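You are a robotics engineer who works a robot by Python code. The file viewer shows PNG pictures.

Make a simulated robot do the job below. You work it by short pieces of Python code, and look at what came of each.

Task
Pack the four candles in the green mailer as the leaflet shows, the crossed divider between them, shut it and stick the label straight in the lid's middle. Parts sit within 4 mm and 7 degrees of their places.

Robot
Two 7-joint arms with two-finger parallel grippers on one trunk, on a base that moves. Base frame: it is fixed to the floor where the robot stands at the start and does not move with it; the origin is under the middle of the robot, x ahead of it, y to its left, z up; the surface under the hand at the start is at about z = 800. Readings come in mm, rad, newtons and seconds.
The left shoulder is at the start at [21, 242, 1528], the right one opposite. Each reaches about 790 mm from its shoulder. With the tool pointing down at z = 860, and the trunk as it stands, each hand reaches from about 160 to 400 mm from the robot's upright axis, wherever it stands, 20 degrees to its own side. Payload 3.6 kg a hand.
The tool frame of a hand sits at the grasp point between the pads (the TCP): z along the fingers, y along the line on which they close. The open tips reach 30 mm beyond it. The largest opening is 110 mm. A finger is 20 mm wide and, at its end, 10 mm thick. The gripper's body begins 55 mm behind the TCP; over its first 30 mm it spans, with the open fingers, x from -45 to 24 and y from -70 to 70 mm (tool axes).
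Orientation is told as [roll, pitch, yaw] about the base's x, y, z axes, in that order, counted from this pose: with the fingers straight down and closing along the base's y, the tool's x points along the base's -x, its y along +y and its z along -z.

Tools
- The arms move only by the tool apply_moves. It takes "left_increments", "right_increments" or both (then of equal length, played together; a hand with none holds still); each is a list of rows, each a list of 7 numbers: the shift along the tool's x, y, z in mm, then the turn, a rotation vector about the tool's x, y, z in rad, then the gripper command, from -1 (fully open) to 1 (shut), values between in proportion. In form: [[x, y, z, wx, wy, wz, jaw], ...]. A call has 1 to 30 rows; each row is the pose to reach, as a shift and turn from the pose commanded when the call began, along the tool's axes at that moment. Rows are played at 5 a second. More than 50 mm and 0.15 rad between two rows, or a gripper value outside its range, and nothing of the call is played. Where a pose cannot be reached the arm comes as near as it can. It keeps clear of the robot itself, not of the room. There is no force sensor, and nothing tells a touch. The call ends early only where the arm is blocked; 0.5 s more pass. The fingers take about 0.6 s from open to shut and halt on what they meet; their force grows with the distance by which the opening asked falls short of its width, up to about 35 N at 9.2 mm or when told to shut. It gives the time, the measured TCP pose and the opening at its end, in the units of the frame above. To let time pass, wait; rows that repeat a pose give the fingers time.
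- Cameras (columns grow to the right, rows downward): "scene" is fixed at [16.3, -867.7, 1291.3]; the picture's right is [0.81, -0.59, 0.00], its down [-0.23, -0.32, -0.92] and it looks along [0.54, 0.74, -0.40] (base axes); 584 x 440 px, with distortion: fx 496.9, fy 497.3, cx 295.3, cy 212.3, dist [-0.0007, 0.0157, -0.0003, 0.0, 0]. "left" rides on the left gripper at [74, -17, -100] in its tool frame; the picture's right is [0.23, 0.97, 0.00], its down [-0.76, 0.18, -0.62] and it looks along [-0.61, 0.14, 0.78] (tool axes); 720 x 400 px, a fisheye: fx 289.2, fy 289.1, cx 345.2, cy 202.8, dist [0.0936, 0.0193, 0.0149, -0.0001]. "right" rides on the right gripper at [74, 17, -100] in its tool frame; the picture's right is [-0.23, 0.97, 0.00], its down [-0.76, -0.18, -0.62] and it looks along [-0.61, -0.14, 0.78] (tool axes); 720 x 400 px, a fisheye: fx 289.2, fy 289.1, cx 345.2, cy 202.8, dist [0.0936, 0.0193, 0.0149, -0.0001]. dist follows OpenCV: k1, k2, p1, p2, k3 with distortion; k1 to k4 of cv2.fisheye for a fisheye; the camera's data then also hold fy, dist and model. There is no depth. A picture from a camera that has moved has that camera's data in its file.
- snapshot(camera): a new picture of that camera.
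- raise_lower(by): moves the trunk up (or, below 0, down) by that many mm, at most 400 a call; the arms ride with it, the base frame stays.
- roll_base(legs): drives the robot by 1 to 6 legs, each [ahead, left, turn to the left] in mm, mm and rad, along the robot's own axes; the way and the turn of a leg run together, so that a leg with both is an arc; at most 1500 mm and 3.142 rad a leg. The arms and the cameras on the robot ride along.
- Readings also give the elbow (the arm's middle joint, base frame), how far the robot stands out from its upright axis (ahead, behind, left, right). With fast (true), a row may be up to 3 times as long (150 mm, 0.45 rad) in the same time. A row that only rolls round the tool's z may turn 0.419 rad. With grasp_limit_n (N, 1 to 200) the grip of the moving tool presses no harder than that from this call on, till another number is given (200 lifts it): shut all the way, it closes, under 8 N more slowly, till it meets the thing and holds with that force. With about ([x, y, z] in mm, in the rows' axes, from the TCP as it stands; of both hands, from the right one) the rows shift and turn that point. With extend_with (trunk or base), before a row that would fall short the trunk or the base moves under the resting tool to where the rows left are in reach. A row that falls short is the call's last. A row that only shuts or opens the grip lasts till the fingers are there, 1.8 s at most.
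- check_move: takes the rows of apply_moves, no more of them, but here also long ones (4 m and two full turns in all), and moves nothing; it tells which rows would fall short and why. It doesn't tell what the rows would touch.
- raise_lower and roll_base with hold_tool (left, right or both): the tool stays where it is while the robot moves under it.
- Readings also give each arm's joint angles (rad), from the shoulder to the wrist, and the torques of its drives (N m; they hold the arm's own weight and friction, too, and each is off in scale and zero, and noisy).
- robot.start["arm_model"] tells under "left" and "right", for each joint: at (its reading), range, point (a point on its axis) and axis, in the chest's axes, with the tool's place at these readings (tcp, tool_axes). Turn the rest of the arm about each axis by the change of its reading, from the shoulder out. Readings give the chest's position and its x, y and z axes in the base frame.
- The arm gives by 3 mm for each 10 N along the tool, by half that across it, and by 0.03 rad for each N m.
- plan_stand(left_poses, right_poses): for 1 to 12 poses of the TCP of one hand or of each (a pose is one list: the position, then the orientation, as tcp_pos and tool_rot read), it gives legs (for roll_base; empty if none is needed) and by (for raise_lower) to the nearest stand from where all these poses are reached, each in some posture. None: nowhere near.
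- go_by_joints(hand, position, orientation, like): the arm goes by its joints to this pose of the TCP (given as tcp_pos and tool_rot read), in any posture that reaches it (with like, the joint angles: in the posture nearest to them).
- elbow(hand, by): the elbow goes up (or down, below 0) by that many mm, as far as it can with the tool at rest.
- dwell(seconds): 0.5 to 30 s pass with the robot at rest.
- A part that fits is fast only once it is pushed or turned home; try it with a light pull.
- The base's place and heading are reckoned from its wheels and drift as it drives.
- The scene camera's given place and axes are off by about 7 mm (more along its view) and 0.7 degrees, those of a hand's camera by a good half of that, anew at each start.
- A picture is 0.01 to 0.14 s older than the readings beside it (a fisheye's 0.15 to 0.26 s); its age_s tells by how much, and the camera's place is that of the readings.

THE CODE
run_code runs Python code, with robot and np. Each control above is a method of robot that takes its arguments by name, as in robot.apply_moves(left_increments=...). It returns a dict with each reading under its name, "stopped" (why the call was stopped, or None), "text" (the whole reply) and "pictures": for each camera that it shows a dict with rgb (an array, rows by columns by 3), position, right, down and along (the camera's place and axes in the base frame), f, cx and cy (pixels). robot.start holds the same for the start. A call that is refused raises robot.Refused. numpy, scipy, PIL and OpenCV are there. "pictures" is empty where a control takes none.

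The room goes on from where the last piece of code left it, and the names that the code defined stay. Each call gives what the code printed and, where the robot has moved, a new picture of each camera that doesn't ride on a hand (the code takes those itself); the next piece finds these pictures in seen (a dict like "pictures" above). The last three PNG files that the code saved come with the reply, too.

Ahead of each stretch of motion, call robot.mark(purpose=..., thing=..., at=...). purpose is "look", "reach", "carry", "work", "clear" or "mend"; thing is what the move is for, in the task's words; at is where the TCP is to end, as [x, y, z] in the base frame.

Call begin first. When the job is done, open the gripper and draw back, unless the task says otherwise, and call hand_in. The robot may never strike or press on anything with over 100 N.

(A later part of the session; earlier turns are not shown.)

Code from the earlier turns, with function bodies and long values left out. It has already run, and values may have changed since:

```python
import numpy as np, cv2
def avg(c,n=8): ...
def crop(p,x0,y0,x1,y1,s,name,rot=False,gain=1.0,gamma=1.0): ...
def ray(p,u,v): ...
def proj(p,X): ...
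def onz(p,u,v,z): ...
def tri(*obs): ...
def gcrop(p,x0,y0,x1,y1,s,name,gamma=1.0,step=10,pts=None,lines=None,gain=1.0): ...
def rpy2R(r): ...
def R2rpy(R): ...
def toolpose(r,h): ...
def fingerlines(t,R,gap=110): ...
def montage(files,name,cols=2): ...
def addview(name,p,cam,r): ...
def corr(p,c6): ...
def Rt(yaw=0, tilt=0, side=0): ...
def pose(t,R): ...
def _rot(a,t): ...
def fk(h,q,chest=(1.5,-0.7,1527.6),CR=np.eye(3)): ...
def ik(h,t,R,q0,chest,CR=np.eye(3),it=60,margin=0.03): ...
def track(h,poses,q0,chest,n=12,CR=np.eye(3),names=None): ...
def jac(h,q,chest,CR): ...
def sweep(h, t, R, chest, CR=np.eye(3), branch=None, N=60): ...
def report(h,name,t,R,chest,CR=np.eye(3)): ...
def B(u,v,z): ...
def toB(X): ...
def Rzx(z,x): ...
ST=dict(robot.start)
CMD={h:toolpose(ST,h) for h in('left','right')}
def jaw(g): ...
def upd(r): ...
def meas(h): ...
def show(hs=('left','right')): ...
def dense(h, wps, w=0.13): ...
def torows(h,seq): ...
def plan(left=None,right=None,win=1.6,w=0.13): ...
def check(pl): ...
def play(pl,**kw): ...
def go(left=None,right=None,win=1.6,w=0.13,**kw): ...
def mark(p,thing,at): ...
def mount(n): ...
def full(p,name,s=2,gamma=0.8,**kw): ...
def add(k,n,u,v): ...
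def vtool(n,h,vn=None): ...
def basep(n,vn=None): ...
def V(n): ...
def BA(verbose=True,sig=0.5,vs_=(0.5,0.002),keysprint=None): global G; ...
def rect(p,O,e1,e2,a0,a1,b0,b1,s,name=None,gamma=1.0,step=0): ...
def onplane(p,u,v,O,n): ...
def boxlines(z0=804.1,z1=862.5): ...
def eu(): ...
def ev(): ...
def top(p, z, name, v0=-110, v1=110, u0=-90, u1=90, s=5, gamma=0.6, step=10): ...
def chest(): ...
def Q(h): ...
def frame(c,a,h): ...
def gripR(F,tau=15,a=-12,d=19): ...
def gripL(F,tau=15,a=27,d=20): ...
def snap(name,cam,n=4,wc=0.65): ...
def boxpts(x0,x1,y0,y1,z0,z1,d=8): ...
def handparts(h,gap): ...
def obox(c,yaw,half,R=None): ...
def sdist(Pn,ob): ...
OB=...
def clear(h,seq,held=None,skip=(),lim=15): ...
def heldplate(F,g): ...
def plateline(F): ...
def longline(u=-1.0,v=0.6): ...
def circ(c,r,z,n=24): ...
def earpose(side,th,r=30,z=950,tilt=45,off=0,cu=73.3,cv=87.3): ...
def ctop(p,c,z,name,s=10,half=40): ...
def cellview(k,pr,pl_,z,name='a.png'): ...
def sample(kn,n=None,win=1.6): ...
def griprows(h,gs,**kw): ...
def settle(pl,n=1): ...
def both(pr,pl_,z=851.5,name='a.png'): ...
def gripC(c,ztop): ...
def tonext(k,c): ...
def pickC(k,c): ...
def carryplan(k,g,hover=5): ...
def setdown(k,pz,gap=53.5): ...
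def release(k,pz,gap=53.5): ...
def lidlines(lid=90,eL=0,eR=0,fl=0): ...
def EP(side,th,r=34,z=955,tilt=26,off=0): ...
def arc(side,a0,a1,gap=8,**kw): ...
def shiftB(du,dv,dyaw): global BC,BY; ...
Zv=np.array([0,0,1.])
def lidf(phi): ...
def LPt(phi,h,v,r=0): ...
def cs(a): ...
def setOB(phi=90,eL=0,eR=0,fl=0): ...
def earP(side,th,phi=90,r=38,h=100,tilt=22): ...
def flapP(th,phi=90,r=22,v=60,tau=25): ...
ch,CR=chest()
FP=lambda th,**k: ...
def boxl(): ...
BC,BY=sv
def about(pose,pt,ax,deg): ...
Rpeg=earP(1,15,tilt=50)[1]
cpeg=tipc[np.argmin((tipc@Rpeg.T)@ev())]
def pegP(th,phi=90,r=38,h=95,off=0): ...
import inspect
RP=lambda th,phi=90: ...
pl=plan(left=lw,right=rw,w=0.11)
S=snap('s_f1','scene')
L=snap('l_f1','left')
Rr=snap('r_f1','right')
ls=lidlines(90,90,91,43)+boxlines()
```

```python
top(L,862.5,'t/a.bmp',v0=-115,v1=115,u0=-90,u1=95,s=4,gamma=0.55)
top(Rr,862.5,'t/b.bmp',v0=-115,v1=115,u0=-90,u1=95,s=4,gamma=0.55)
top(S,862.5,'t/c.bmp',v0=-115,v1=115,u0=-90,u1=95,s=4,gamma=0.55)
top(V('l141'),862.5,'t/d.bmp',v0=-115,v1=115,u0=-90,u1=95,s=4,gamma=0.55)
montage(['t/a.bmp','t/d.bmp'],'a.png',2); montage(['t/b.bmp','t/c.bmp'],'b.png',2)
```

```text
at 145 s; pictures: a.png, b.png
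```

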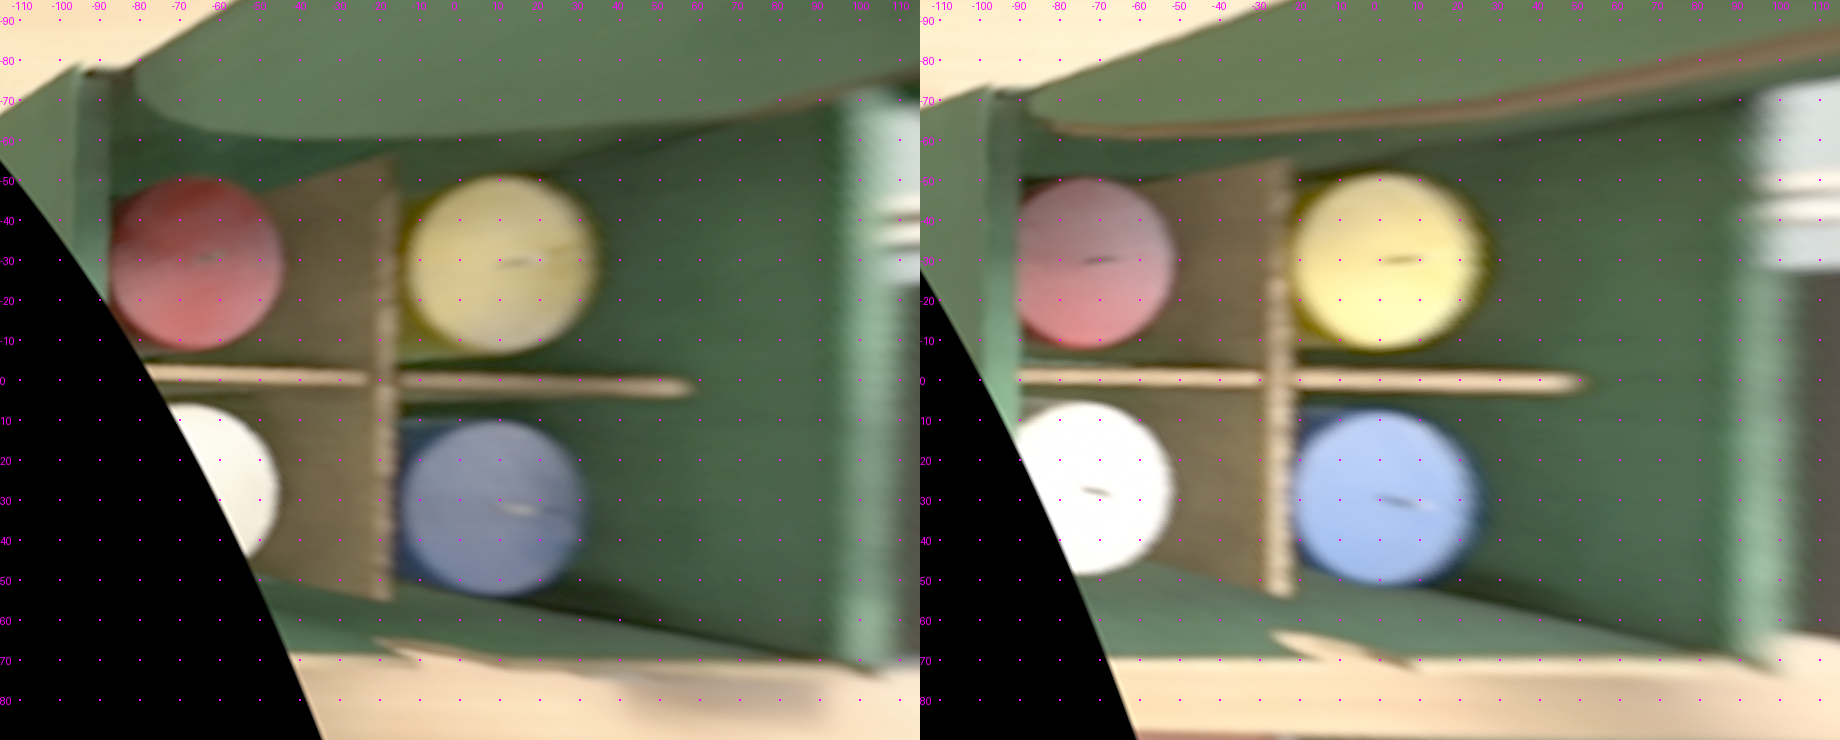

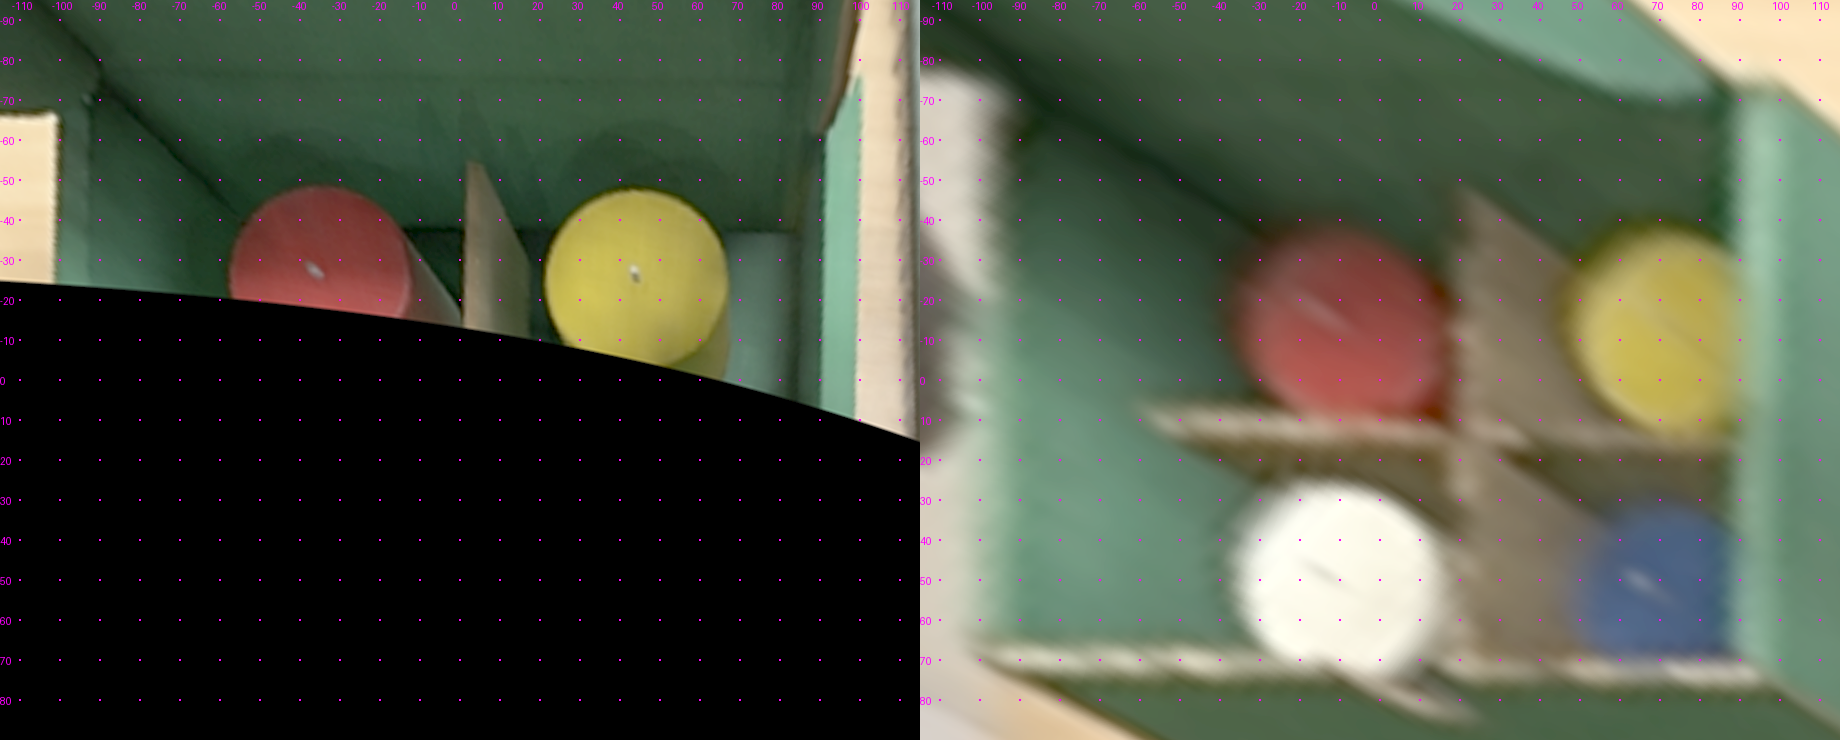

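```python
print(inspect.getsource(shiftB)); 
shiftB(2.2,0.6,-1.3); print(BC,BY)
ls=lidlines(90,89,90,43)+boxlines()
gcrop(S,135,100,300,275,5,'t/a.bmp',gamma=0.7,lines=ls); gcrop(L,170,0,440,270,3,'t/b.bmp',gamma=0.55,lines=ls)
montage(['t/a.bmp','t/b.bmp'],'a.png'); gcrop(Rr,290,0,720,300,3,'b.png',gamma=0.55,lines=ls)
print(toB(CMD['left'][0]+Rpeg@cpeg), toB(CMD['right'][0]))
P1=CMD['right']; HG=B(73.3,0,862.5)
RC=lambda phi: about(about(P1,B(73.3,-87.5,900),Zv,-0.8),HG,ev(),-(90-phi))
phis=np.linspace(90,35,12)
rw=[(*RC(p),None,22,1) for p in phis]
lw=[(*pegP(93,p,r=42-(90-p)/55*2,h=95+(90-p)/55*5),None,22,1) for p in phis]
pl=plan(left=lw,right=rw,w=0.11); check(pl)
setOB(35,91,91,42); clear('right',[(*RC(35),1.7)],skip=('earR0','earR1','earR2'),lim=30); clear('left',[lw[-1][:2]+(0,)],skip=('earL0','earL1','earL2'),lim=30)
ch=chest()
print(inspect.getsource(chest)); print(OB['table'])
track('right',[RC(p) for p in(80,70,60,50,40,35)],Q('right'),ch,CR=CR)
track('left',[l[:2] for l in lw[1::2]],Q('left'),ch,CR=CR)
```

```text
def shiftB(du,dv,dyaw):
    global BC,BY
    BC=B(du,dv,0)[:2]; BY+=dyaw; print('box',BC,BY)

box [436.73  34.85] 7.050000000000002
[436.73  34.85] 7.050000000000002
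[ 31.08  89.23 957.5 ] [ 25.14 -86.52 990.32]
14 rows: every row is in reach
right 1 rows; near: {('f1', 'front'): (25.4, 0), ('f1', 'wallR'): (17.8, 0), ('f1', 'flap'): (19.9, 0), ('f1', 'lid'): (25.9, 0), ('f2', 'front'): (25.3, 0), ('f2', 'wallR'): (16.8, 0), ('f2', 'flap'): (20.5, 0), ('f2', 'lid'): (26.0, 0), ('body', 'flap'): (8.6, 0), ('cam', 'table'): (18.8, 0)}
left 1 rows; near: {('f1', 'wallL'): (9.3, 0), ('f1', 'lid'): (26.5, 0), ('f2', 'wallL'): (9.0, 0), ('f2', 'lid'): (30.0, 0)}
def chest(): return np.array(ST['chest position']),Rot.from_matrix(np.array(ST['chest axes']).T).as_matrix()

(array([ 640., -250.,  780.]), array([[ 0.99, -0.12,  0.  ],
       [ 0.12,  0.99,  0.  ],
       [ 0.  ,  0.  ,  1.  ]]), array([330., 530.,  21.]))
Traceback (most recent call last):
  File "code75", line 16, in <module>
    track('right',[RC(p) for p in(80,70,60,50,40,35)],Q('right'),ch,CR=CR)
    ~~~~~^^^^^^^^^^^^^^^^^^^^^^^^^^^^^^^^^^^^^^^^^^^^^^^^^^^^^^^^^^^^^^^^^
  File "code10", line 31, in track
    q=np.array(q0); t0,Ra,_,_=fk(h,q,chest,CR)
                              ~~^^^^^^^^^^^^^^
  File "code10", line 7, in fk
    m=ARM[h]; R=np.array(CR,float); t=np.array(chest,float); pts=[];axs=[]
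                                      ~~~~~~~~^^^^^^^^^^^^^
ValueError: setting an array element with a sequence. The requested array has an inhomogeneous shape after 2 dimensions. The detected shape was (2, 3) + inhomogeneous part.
at 145 s; pictures: scene, a.png, b.png
```

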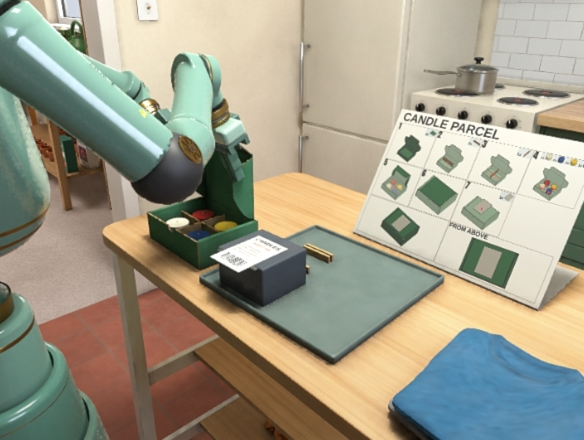

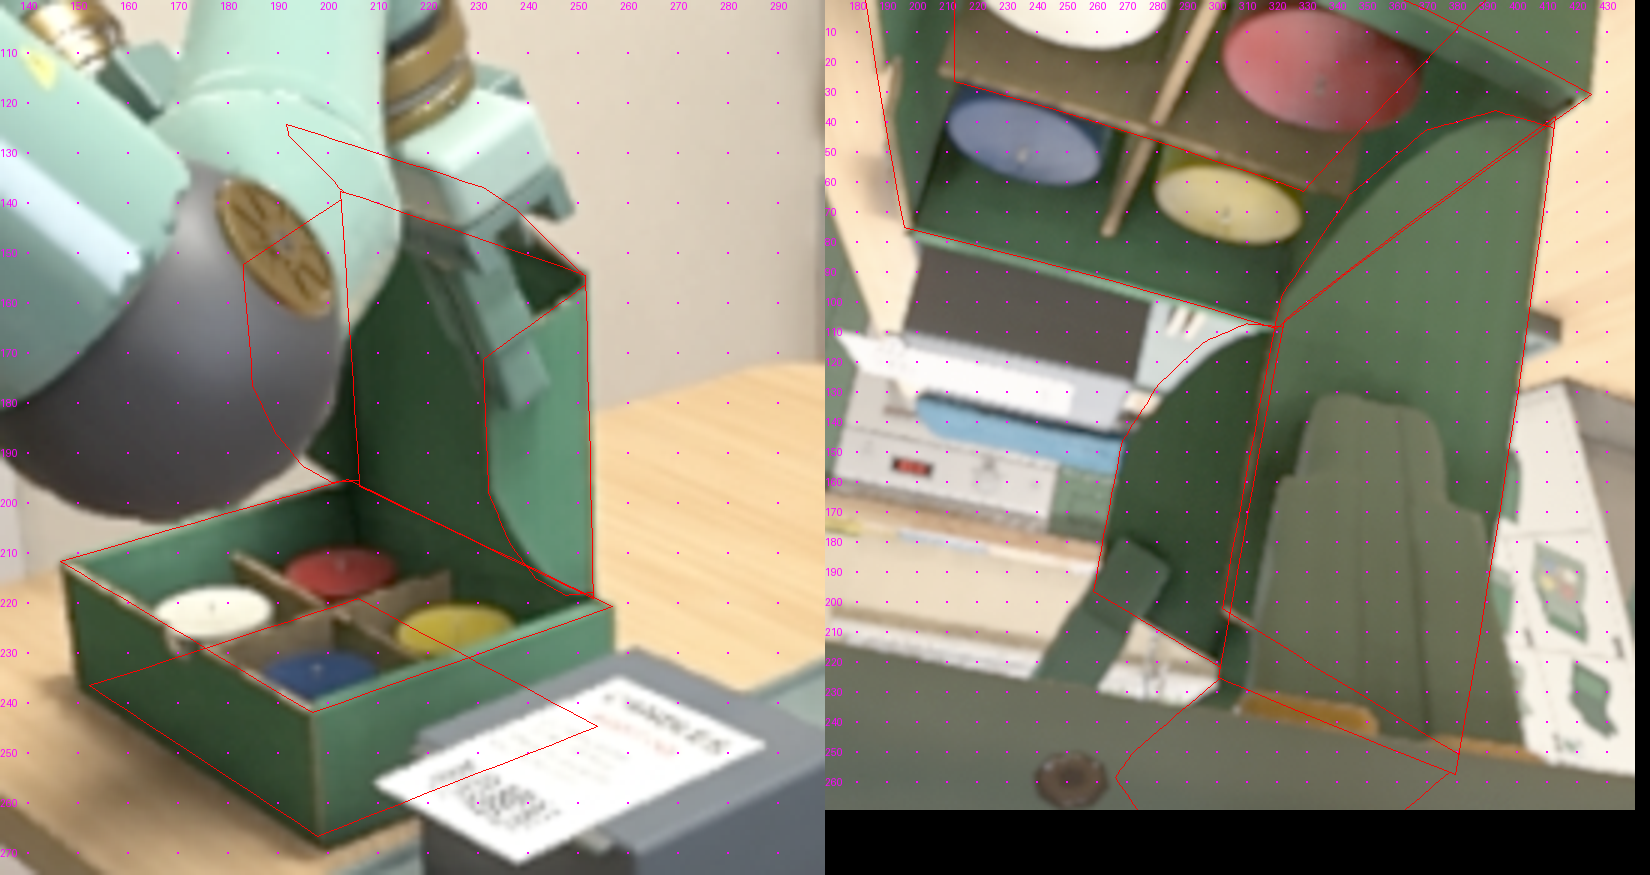

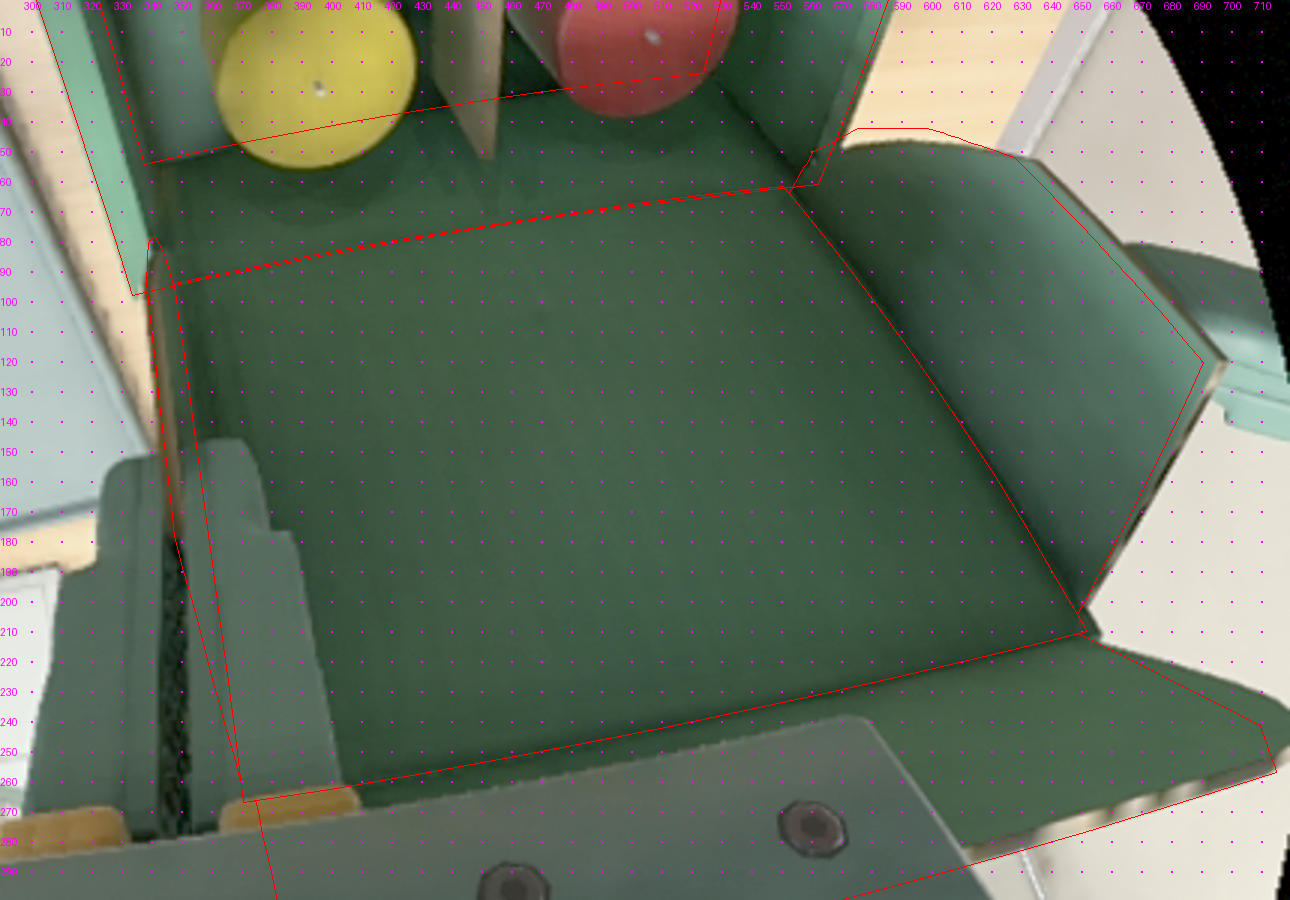

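```python
ch,CR=chest()
track('right',[RC(p) for p in(80,70,60,50,40,35)],Q('right'),ch,CR=CR)
track('left',[l[:2] for l in lw[1::2]],Q('left'),ch,CR=CR)
print([ (j['range']) for j in robot.start['arm_model']['right']['joints']] if 'joints' in robot.start['arm_model']['right'] else robot.start['arm_model']['right'])
print({k:v for k,v in ST.items() if k not in('pictures','text')})
```

```text
0 [450.94 -49.89 980.01] q [ 0.63  0.31 -1.03  1.86  0.81 -1.89  1.57] err 0.0 elbow [ 218. -311. 1079.]
1 [431.73 -52.27 966.14] q [ 0.55  0.38 -1.14  1.94  0.51 -1.73  1.62] err 0.0 elbow [ 194. -332. 1070.]
2 [415.21 -54.31 949.12] q [ 0.49  0.43 -1.26  1.95  0.17 -1.58  1.72] err 0.0 elbow [ 173. -346. 1064.]
3 [401.88 -55.96 929.47] q [ 0.44  0.45 -1.36  1.88 -0.17 -1.47  1.87] err 0.0 elbow [ 156. -351. 1058.]
4 [392.13 -57.17 907.78] q [ 0.4   0.44 -1.44  1.74 -0.5  -1.41  2.08] err 0.0 elbow [ 143. -347. 1051.]
5 [388.7  -57.59 896.38] q [ 0.38  0.41 -1.47  1.64 -0.64 -1.41  2.21] err 0.0 elbow [ 138. -340. 1047.]
0 [446.14 154.47 965.8 ] q [ 1.04  0.95 -1.59  1.77  1.78 -0.42 -0.58] err 0.0 elbow [ 210.  479. 1213.]
1 [431.25 152.64 956.7 ] q [ 1.02  0.96 -1.62  1.8   1.69 -0.37 -0.54] err 0.0 elbow [ 205.  481. 1211.]
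2 [417.98 151.02 945.13] q [ 0.99  0.96 -1.64  1.82  1.61 -0.33 -0.5 ] err 0.0 elbow [ 201.  482. 1207.]
3 [406.74 149.65 931.4 ] q [ 0.96  0.96 -1.65  1.82  1.55 -0.29 -0.49] err 0.0 elbow [ 197.  481. 1200.]
4 [397.87 148.57 915.86] q [ 0.92  0.95 -1.66  1.8   1.51 -0.25 -0.5 ] err 0.0 elbow [ 194.  479. 1193.]
5 [391.67 147.83 898.92] q [ 0.89  0.93 -1.67  1.76  1.53 -0.22 -0.55] err 0.0 elbow [ 193.  475. 1184.]
{'at': [0.4859, -0.09966, 0.35675, 1.48702, 1.93138, 2.45289, 1.82719], 'range': [[-1.15192, 2.96706], [-0.40143, 2.56563], [-2.56563, 2.56563], [0.03491, 2.51327], [-2.86234, 2.86234], [-2.86234, 2.86234], [-3.00197, 3.00197]], 'point': [[19.4, -173.6, 0.3], [19.4, -241.6, 0.3], [63.0, -232.3, -82.1], [189.2, -220.7, -262.3], [281.8, -248.1, -258.2], [454.2, -314.3, -193.2], [454.5, -314.3, -248.2]], 'axis': [[0.0, -1.0, 0.0001], [-0.8841, 0.0, -0.4674], [0.4651, 0.0993, -0.8797], [-0.2652, -0.9324, -0.2455], [0.8806, -0.3379, 0.3322], [0.8397, 0.2196, -0.4968], [0.004, 0.0002, -1.0]], 'slides': [False, False, False, False, False, False, False], 'tcp': [455.0, -314.3, -383.2], 'tool_axes': [[-1.0, 0.0, -0.004], [0.0, 1.0, 0.0002], [0.004, 0.0002, -1.0]]}
{'stopped': None, 'time': 144.7, 'left_tcp_pos': [452.8, 158.1, 971.5], 'left_tool_rot': [0.001, -0.868, -1.167], 'left_finger_gap': 0.0, 'left_joint angles': [1.051, 0.949, -1.58, 1.752, 1.82, -0.447, -0.606], 'left_joint torques': [10.68, 2.0, 7.6, 3.24, 0.28, 0.88, -0.01], 'left_elbow': [213.8, 478.2, 1216.6], 'right_tcp_pos': [473.6, -48.4, 990.3], 'right_tool_rot': [-0.001, -0.387, 0.127], 'right_finger_gap': 1.7, 'right_joint angles': [0.723, 0.23, -0.949, 1.714, 1.075, -2.03, 1.527], 'right_joint torques': [13.03, -3.49, 4.74, 6.02, 0.04, 0.33, -0.12], 'right_elbow': [245.5, -289.3, 1095.7], 'trunk travel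 left (down, up)': [-441.0, 322.0], 'robot x, y, heading': [-2.7, 0.3, 0.002], 'stands out': [495.0, 275.0, 544.0, 358.0], 'chest position': [19.2, 0.5, 1327.5], 'chest axes': [[0.9987, 0.0, -0.0517], [0.0, 1.0, 0.0001], [0.0517, -0.0001, 0.9987]], 'arm_model': {'left': {'at': [0.34819, -0.14137, -0.43179, 1.45211, 0.86289, -2.30052, 1.29922], 'range': [[-1.15192, 2.96706], [-0.40143, 2.56563], [-2.56563, 2.56563], [0.03491, 2.51327], [-2.86234, 2.86234], [-2.86234, 2.86234], [-3.00197, 3.00197]], 'point': [[19.4, 173.8, 0.2], [19.4, 241.8, 0.2], [51.1, 228.6, -86.9], [149.2, 185.8, -279.4], [236.1, 143.7, -284.3], [406.0, 59.8, -234.8], [406.2, 59.8, -289.8]], 'axis': [[0.0, -1.0, 0.0001], [0.9399, 0.0, 0.3415], [-0.3381, 0.141, 0.9305], [-0.437, -0.8992, -0.0225], [-0.8677, 0.4281, -0.2529], [-0.836, -0.2323, 0.4972], [-0.0036, 0.0001, 1.0]], 'slides': [False, False, False, False, False, False, False], 'tcp': [406.7, 59.8, -424.8], 'tool_axes': [[-1.0, 0.0, -0.0036], [0.0, 1.0, -0.0001], [0.0036, -0.0001, -1.0]]}, 'right': {'at': [0.4859, -0.09966, 0.35675, 1.48702, 1.93138, 2.45289, 1.82719], 'range': [[-1.15192, 2.96706], [-0.40143, 2.56563], [-2.56563, 2.56563], [0.03491, 2.51327], [-2.86234, 2.86234], [-2.86234, 2.86234], [-3.00197, 3.00197]], 'point': [[19.4, -173.6, 0.3], [19.4, -241.6, 0.3], [63.0, -232.3, -82.1], [189.2, -220.7, -262.3], [281.8, -248.1, -258.2], [454.2, -314.3, -193.2], [454.5, -314.3, -248.2]], 'axis': [[0.0, -1.0, 0.0001], [-0.8841, 0.0, -0.4674], [0.4651, 0.0993, -0.8797], [-0.2652, -0.9324, -0.2455], [0.8806, -0.3379, 0.3322], [0.8397, 0.2196, -0.4968], [0.004, 0.0002, -1.0]], 'slides': [False, False, False, False, False, False, False], 'tcp': [455.0, -314.3, -383.2], 'tool_axes': [[-1.0, 0.0, -0.004], [0.0, 1.0, 0.0002], [0.004, 0.0002, -1.0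]]}}, "left joints allow a turn about the tool's z of": [2.443, -4.538], "right joints allow a turn about the tool's z of": [1.92, -4.712]}
at 145 s; pictures: none, as the robot has not moved
```

```python
PL=lambda p: pegP(94,p,r=42-(90-p)/55*2,h=95+(90-p)/55*5)
phis=np.linspace(90,46,9)
rw=[(*RC(p),None,22,1) for p in phis]; lw=[(*PL(p),None,22,1) for p in phis]
pl=plan(left=lw,right=rw,w=0.11)
mark('work','lid of the mailer',RC(46)[0])
r=play(settle(pl)); show()
S=snap('s_f2','scene'); L=snap('l_f2','left'); Rr=snap('r_f2','right')
ls=lidlines(46,90,90,43)+boxlines()
gcrop(S,115,120,300,285,5,'a.png',gamma=0.7,lines=ls)
full(L,'b.png',s=2,gamma=0.6,lines=ls)
full(Rr,'c.png',s=2,gamma=0.6,lines=ls)
```

```text
left tcp [397.8 149.5 918.2] B [-24.56 118.57 918.2 ] rpy [  0.17 -49.79 -66.81] gap 0.0 | err [-0.94  1.53  0.71] [ 0.24 -0.02 -0.03]
   q [ 0.94  0.95 -1.67  1.81  1.5  -0.26 -0.48] elbow [195.1, 479.3, 1198.8] tq [8.85 3.1  6.69 4.37 0.1  0.81 0.  ]
right tcp [398.2 -56.2 922.6] B [-49.41 -85.63 922.6 ] rpy [  0.74 -66.18   5.84] gap 1.7 | err [0.67 0.3  1.6 ] [-0.03 -0.18 -0.17]
   q [ 0.41  0.45 -1.38  1.83 -0.31 -1.44  1.94] elbow [147.4, -351.1, 1052.1] tq [ 6.92 -1.04  3.19  5.79 -0.19 -0.04 -0.02]
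t 147.4 chest [18.9, 0.9, 1327.8] stopped None
at 147 s; pictures: scene, a.png, b.png, c.png
```

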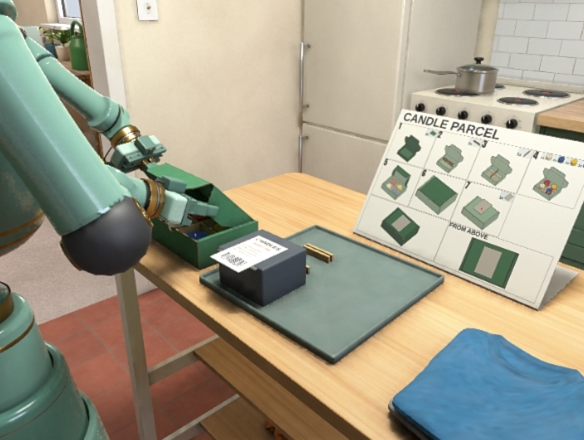

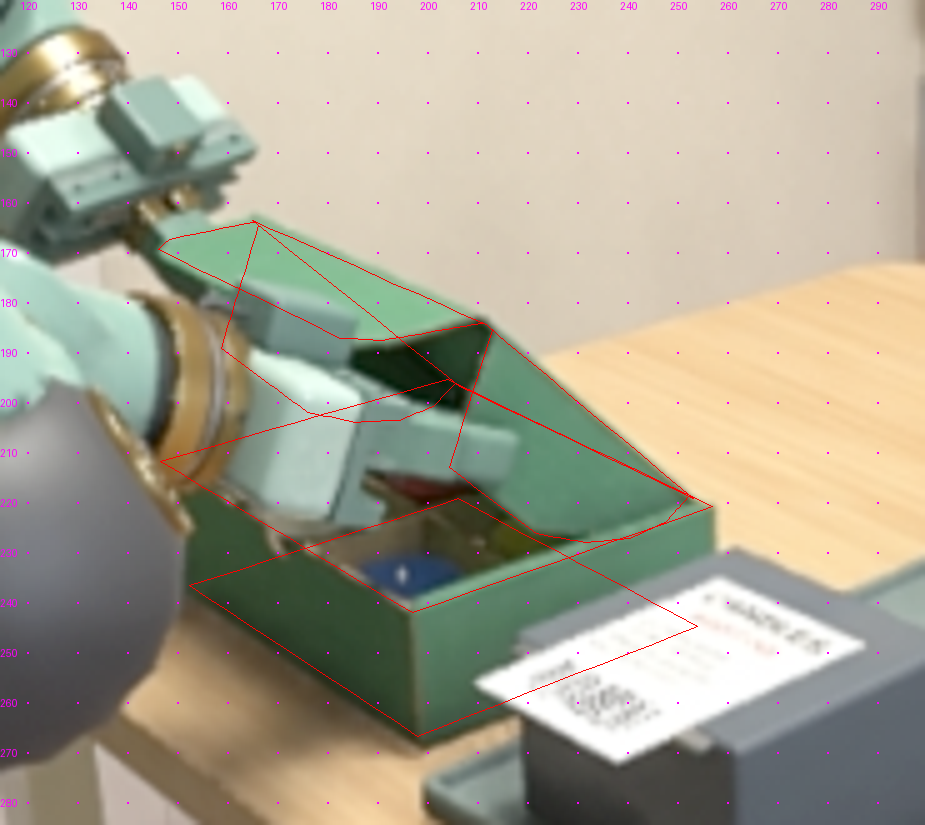

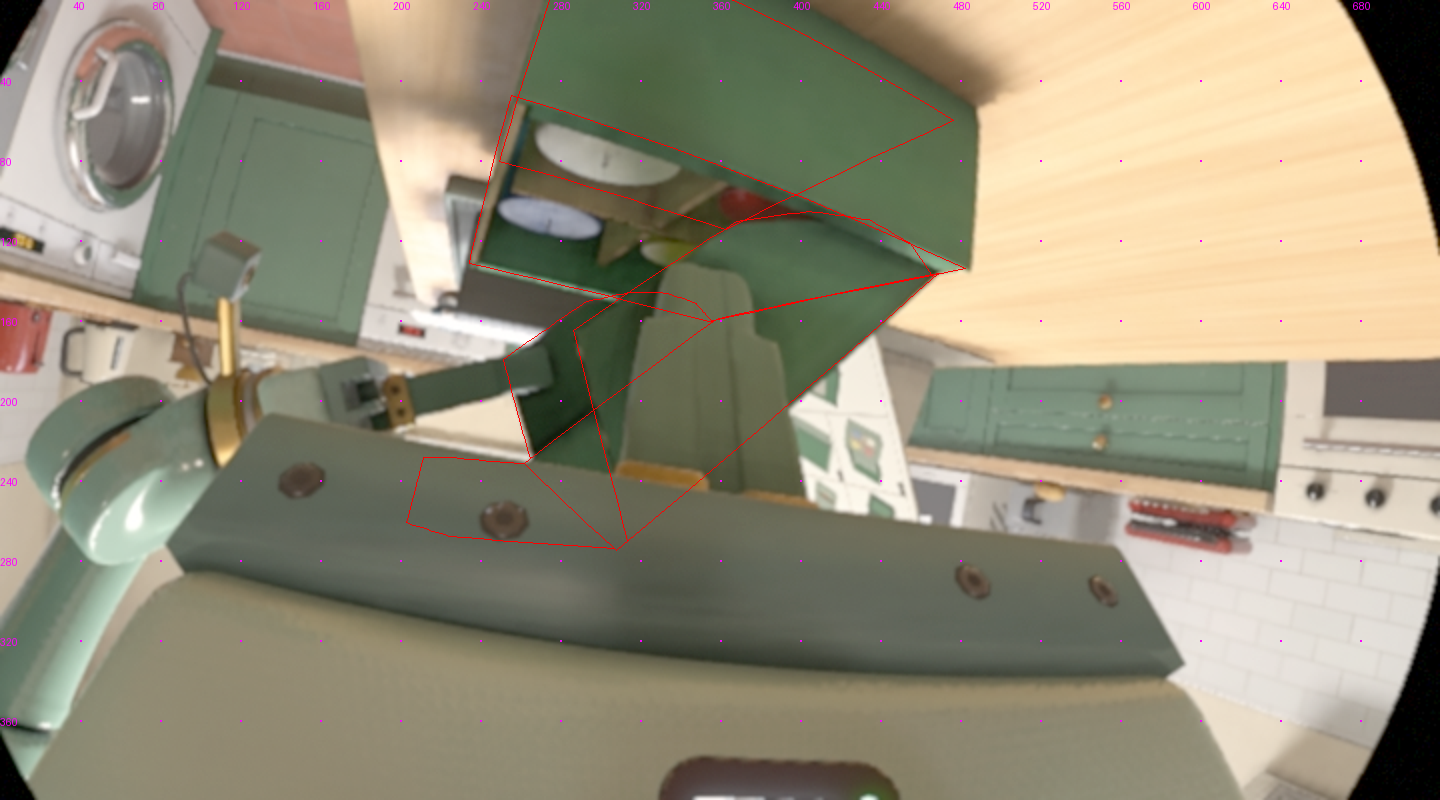

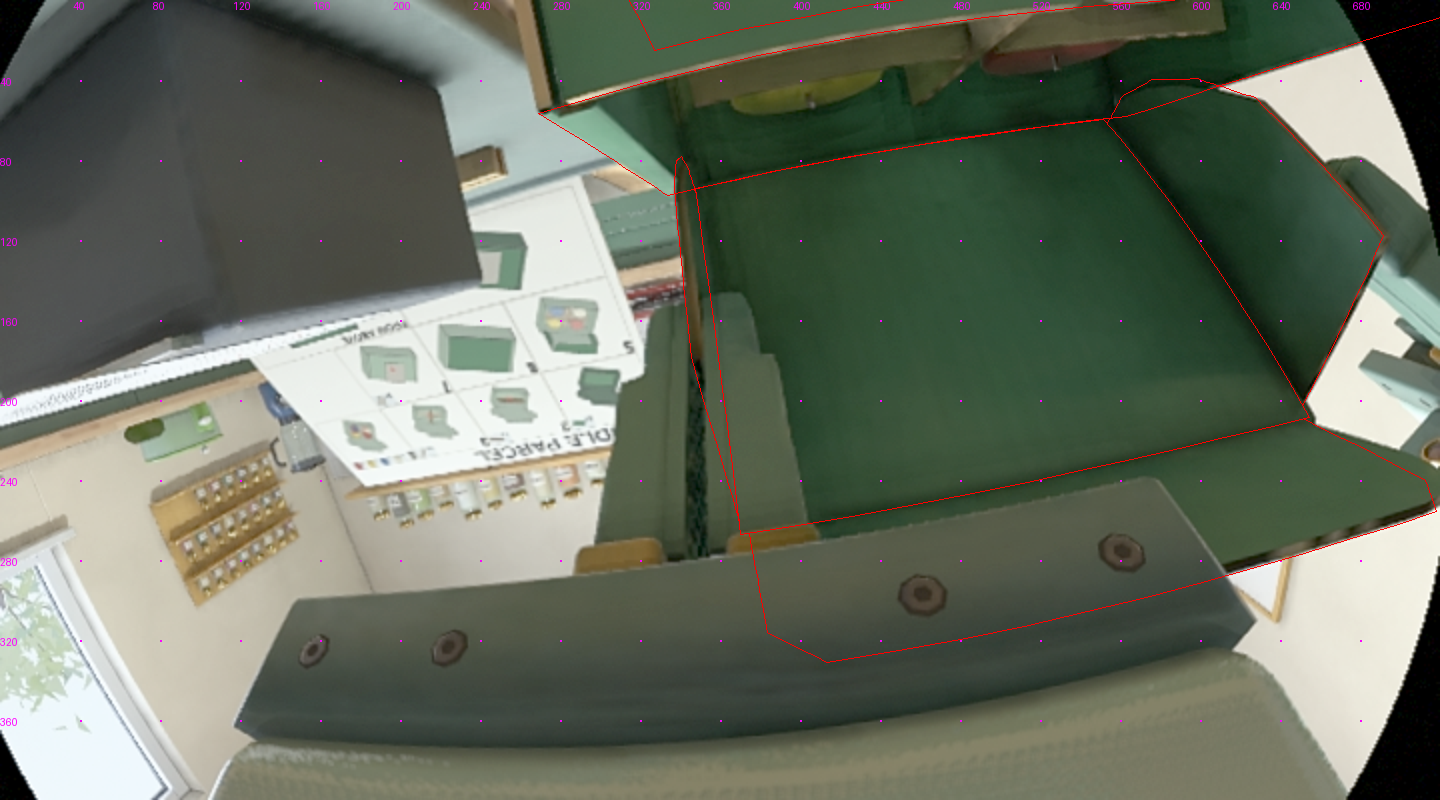

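```python
ctop=np.array([9.0,-9.0,29.3])
def topP(phi,h=88,v=58,off=0,R=None):
    R=Rpeg if R is None else R
    return LPt(phi,h,v,-(1.6+off))-R@ctop,R
for phi in(35,26,18,0):
    setOB(phi,90,90,43 if phi>30 else 100); print(phi,end=' '); clear('left',[(*topP(phi),0)],lim=25)
phis=np.linspace(46,35,4)[1:]
rw=[(*RC(p),None,10,1) for p in phis]
lw=[(*PL(p),None,10,1) for p in phis]
e=PL(35)
lw2=[(e[0]+10*ev()+4*Zv,None,None,10,1.2),(topP(35,92,104,12)[0],None,None,24,1),(topP(35,88,62,10)[0],None,None,22,1),(*topP(35,88,58,0),None,5,1)]
pl=plan(left=lw+[(None,None,None,10,1.0)]+lw2,right=rw); check(pl)
setOB(35,90,90,43); clear('left',pl['left'][5:],lim=12)
for s in pl['left']: print(toB(s[0]+s[1]@ctop))
```

```text
35 left 1 rows; near: {('f1', 'earL0'): (17.1, 0), ('f1', 'lid'): (3.9, 0), ('f2', 'earL0'): (12.0, 0), ('f2', 'lid'): (-1.6, 0)}
26 left 1 rows; near: {('f1', 'earL0'): (17.5, 0), ('f1', 'lid'): (2.7, 0), ('f2', 'earL0'): (14.5, 0), ('f2', 'lid'): (-1.5, 0)}
18 left 1 rows; near: {('f1', 'earL0'): (17.5, 0), ('f1', 'lid'): (1.5, 0), ('f2', 'earL0'): (16.7, 0), ('f2', 'lid'): (-1.5, 0)}
0 left 1 rows; near: {('f1', 'wallL'): (17.9, 0), ('f1', 'long'): (12.0, 0), ('f1', 'earL0'): (15.2, 0), ('f1', 'candles'): (13.9, 0), ('f1', 'lid'): (-1.2, 0), ('f2', 'wallL'): (19.8, 0), ('f2', 'long'): (12.6, 0), ('f2', 'earL0'): (16.9, 0), ('f2', 'candles'): (13.9, 0), ('f2', 'lid'): (-1.2, 0)}
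14 rows: every row is in reach
left 9 rows; near: {('f1', 'earL0'): (8.3, 1), ('f1', 'earL1'): (6.7, 0), ('f1', 'earL2'): (8.8, 0), ('f2', 'earL1'): (3.9, 0), ('f2', 'earL2'): (3.9, 0), ('f2', 'earL0'): (5.7, 1), ('f1', 'lid'): (3.9, 8), ('f2', 'lid'): (-1.6, 8)}
[-28.61  98.42 889.92]
[-30.75  98.42 884.89]
[-32.97  98.43 878.88]
[-34.45  98.44 874.36]
[-34.8  100.37 873.98]
[-32.88 105.52 878.46]
[-23.07 107.14 891.44]
[ -8.38 105.55 909.27]
[  3.03  99.2  922.33]
[  6.85  81.99 924.35]
[  7.02  65.67 921.94]
[  5.15  60.11 918.6 ]
[  2.95  58.57 915.45]
[  2.13  58.   914.29]
at 147 s; pictures: scene
```

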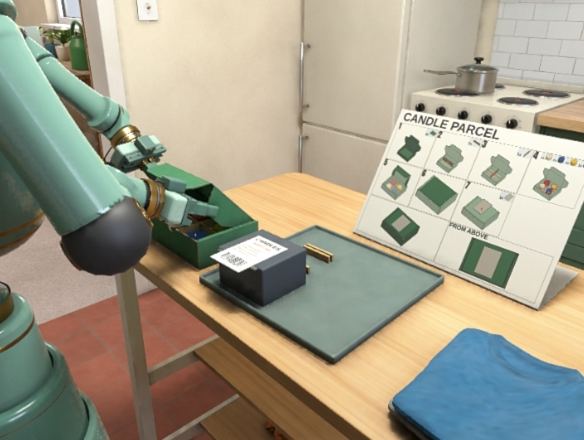

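```python
mark('work','lid of the mailer',RC(35)[0])
pl=plan(left=lw,right=rw); r=play(pl); show()
S=snap('s_f3','scene'); 
ls=lidlines(35,90,90,43)+boxlines()
gcrop(S,115,120,300,285,5,'a.png',gamma=0.7,lines=ls)
L=snap('l_f3','left'); Rr=snap('r_f3','right')
full(L,'b.png',s=2,gamma=0.6,lines=ls)
full(Rr,'c.png',s=2,gamma=0.6,lines=ls)
```

```text
left tcp [391.8 148.5 899.6] B [-30.64 118.31 899.6 ] rpy [  0.17 -49.79 -66.81] gap 0.0 | err [0.03 1.37 0.67] [ 0.24 -0.02 -0.03]
   q [ 0.91  0.93 -1.68  1.77  1.51 -0.21 -0.53] elbow [194.4, 475.2, 1187.6] tq [8.06 2.2  6.   4.13 0.03 0.6  0.  ]
right tcp [389.8 -58.2 897. ] B [-58.   -86.58 897.  ] rpy [  1.49 -77.35   5.21] gap 1.7 | err [ 1.1  -0.61  0.62] [-0.04 -0.36 -0.1 ]
   q [ 0.37  0.41 -1.45  1.64 -0.67 -1.4   2.19] elbow [130.9, -339.5, 1046.4] tq [ 4.58 -1.55  1.71  5.95 -0.06  0.15 -0.06]
t 148.9 chest [18.8, 0.7, 1327.8] stopped None
at 149 s; pictures: scene, a.png, b.png, c.png
```

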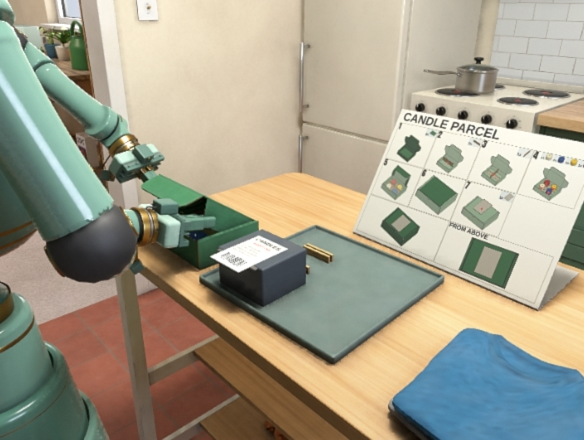

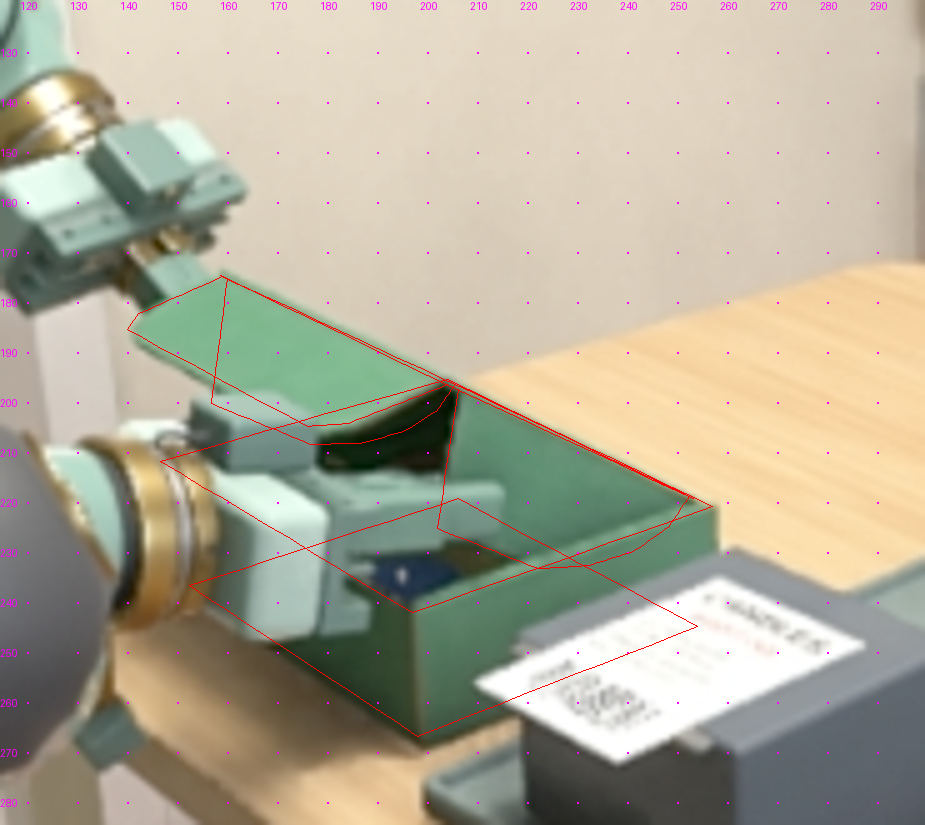

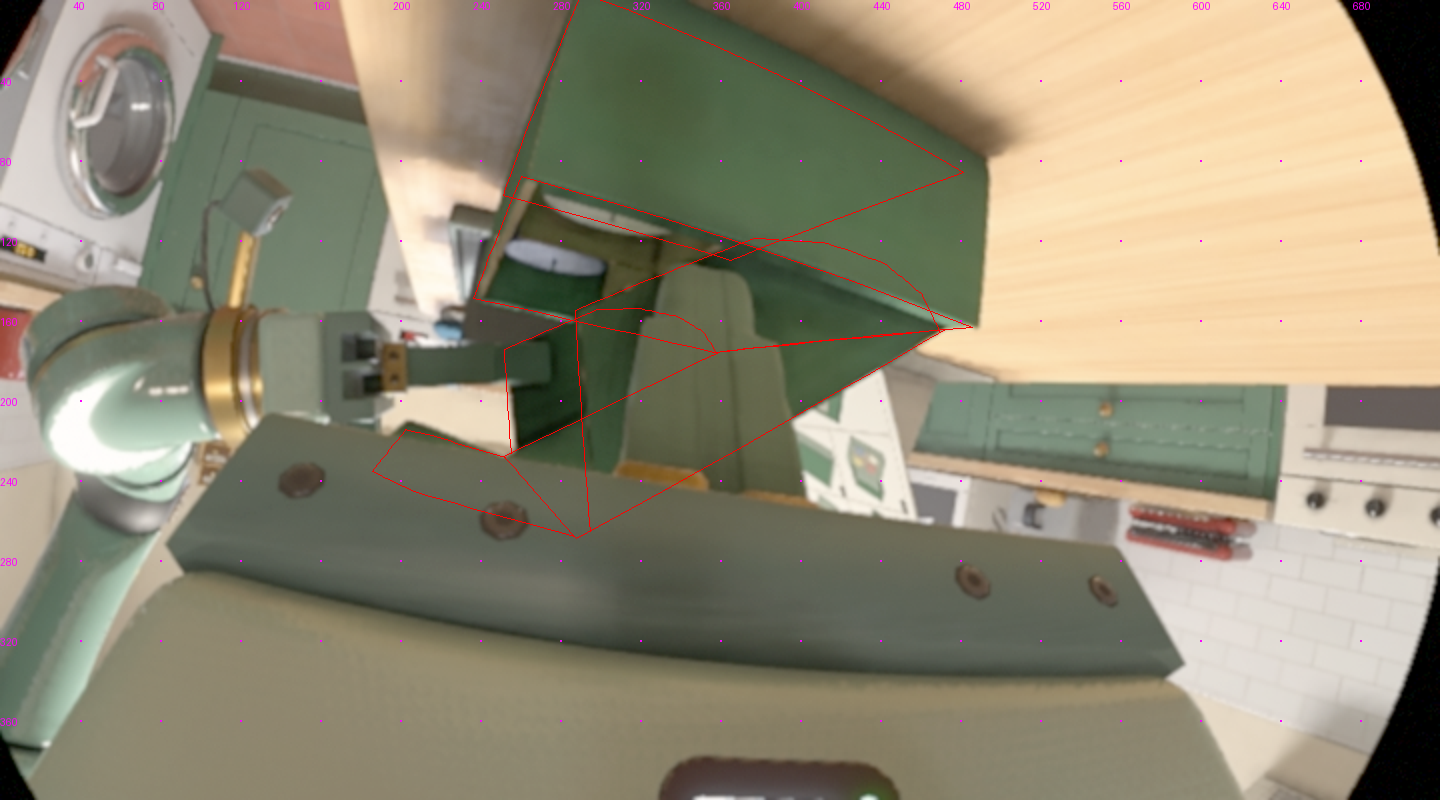

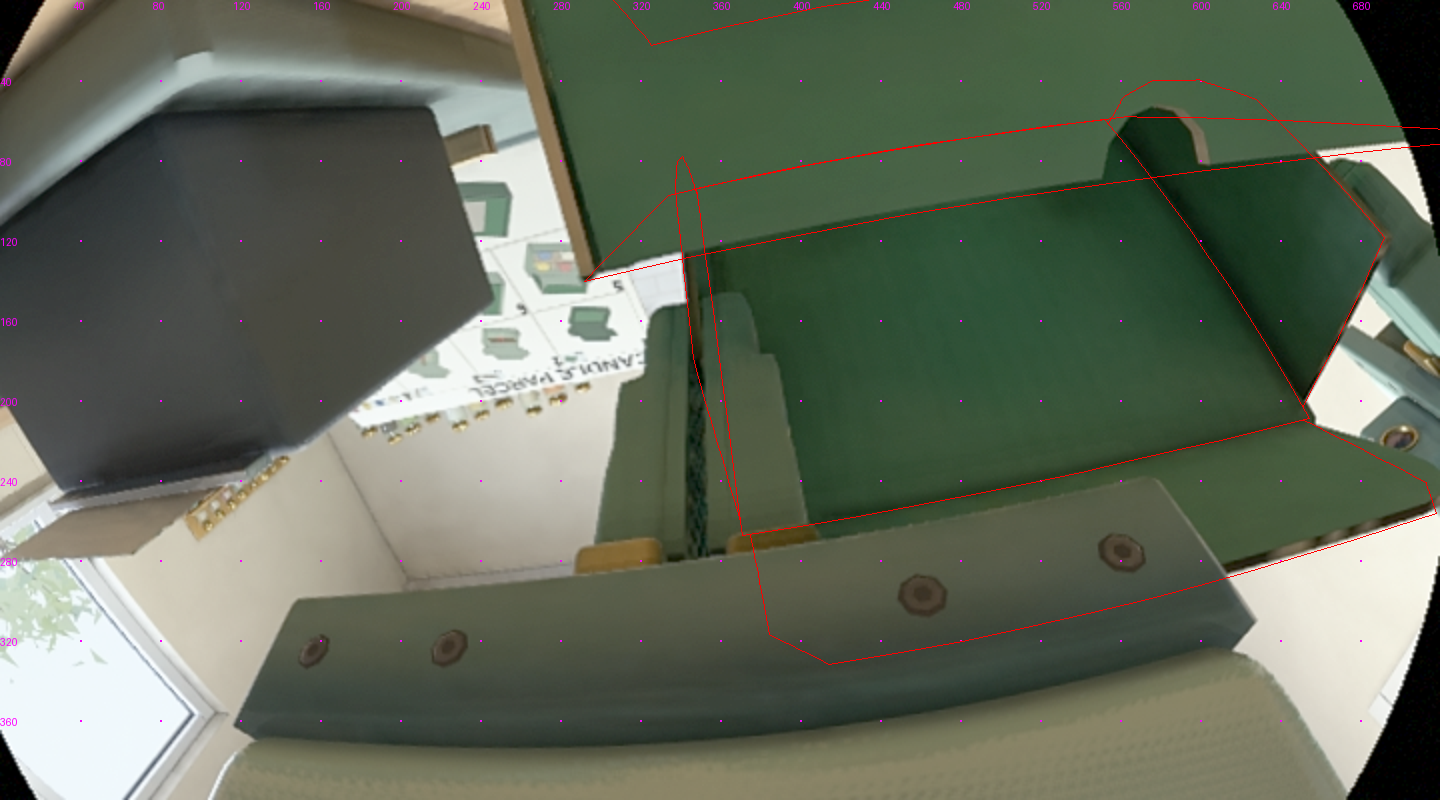

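```python
pl=plan(left=lw2); setOB(35,90,90,46); clear('left',pl['left'][1:-2],lim=12)
mark('reach','lid of the mailer',lw2[-1][0])
r=play(settle(pl)); show()
S=snap('s_f4','scene'); 
ls=lidlines(35,89,90,46)+boxlines()
gcrop(S,115,120,300,285,5,'a.png',gamma=0.7,lines=ls)
L=snap('l_f4','left'); Rr=snap('r_f4','right')
full(L,'b.png',s=2,gamma=0.6,lines=ls)
full(Rr,'c.png',s=2,gamma=0.6,lines=ls)
```

```text
left 7 rows; near: {('f1', 'earL0'): (8.2, 1), ('f1', 'earL1'): (7.2, 0), ('f1', 'earL2'): (10.0, 0), ('f2', 'earL1'): (4.4, 0), ('f2', 'earL2'): (4.6, 0), ('f2', 'earL0'): (5.4, 1), ('f2', 'lid'): (3.6, 6), ('f1', 'lid'): (9.1, 6)}
left tcp [432.8 112.3 942.6] B [  5.61  77.35 942.6 ] rpy [  0.17 -49.9  -66.86] gap 0.0 | err [-0.59  0.77  2.59] [ 0.13 -0.06 -0.08]
   q [ 1.04  0.84 -1.68  1.76  1.42 -0.32 -0.27] elbow [229.0, 455.1, 1198.3] tq [ 9.35  3.01  6.3   2.9   0.07  0.55 -0.04]
right tcp [389.6 -58.2 897. ] B [-58.19 -86.56 897.  ] rpy [  1.43 -77.41   5.39] gap 1.7 | err [ 0.9  -0.61  0.62] [-0.05 -0.42  0.02]
   q [ 0.36  0.41 -1.45  1.64 -0.67 -1.4   2.19] elbow [132.9, -339.4, 1044.4] tq [ 5.25 -1.84  1.77  5.4  -0.07  0.14 -0.01]
t 151.1 chest [18.6, -0.9, 1328.5] stopped None
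at 151 s; pictures: scene, a.png, b.png, c.png
```

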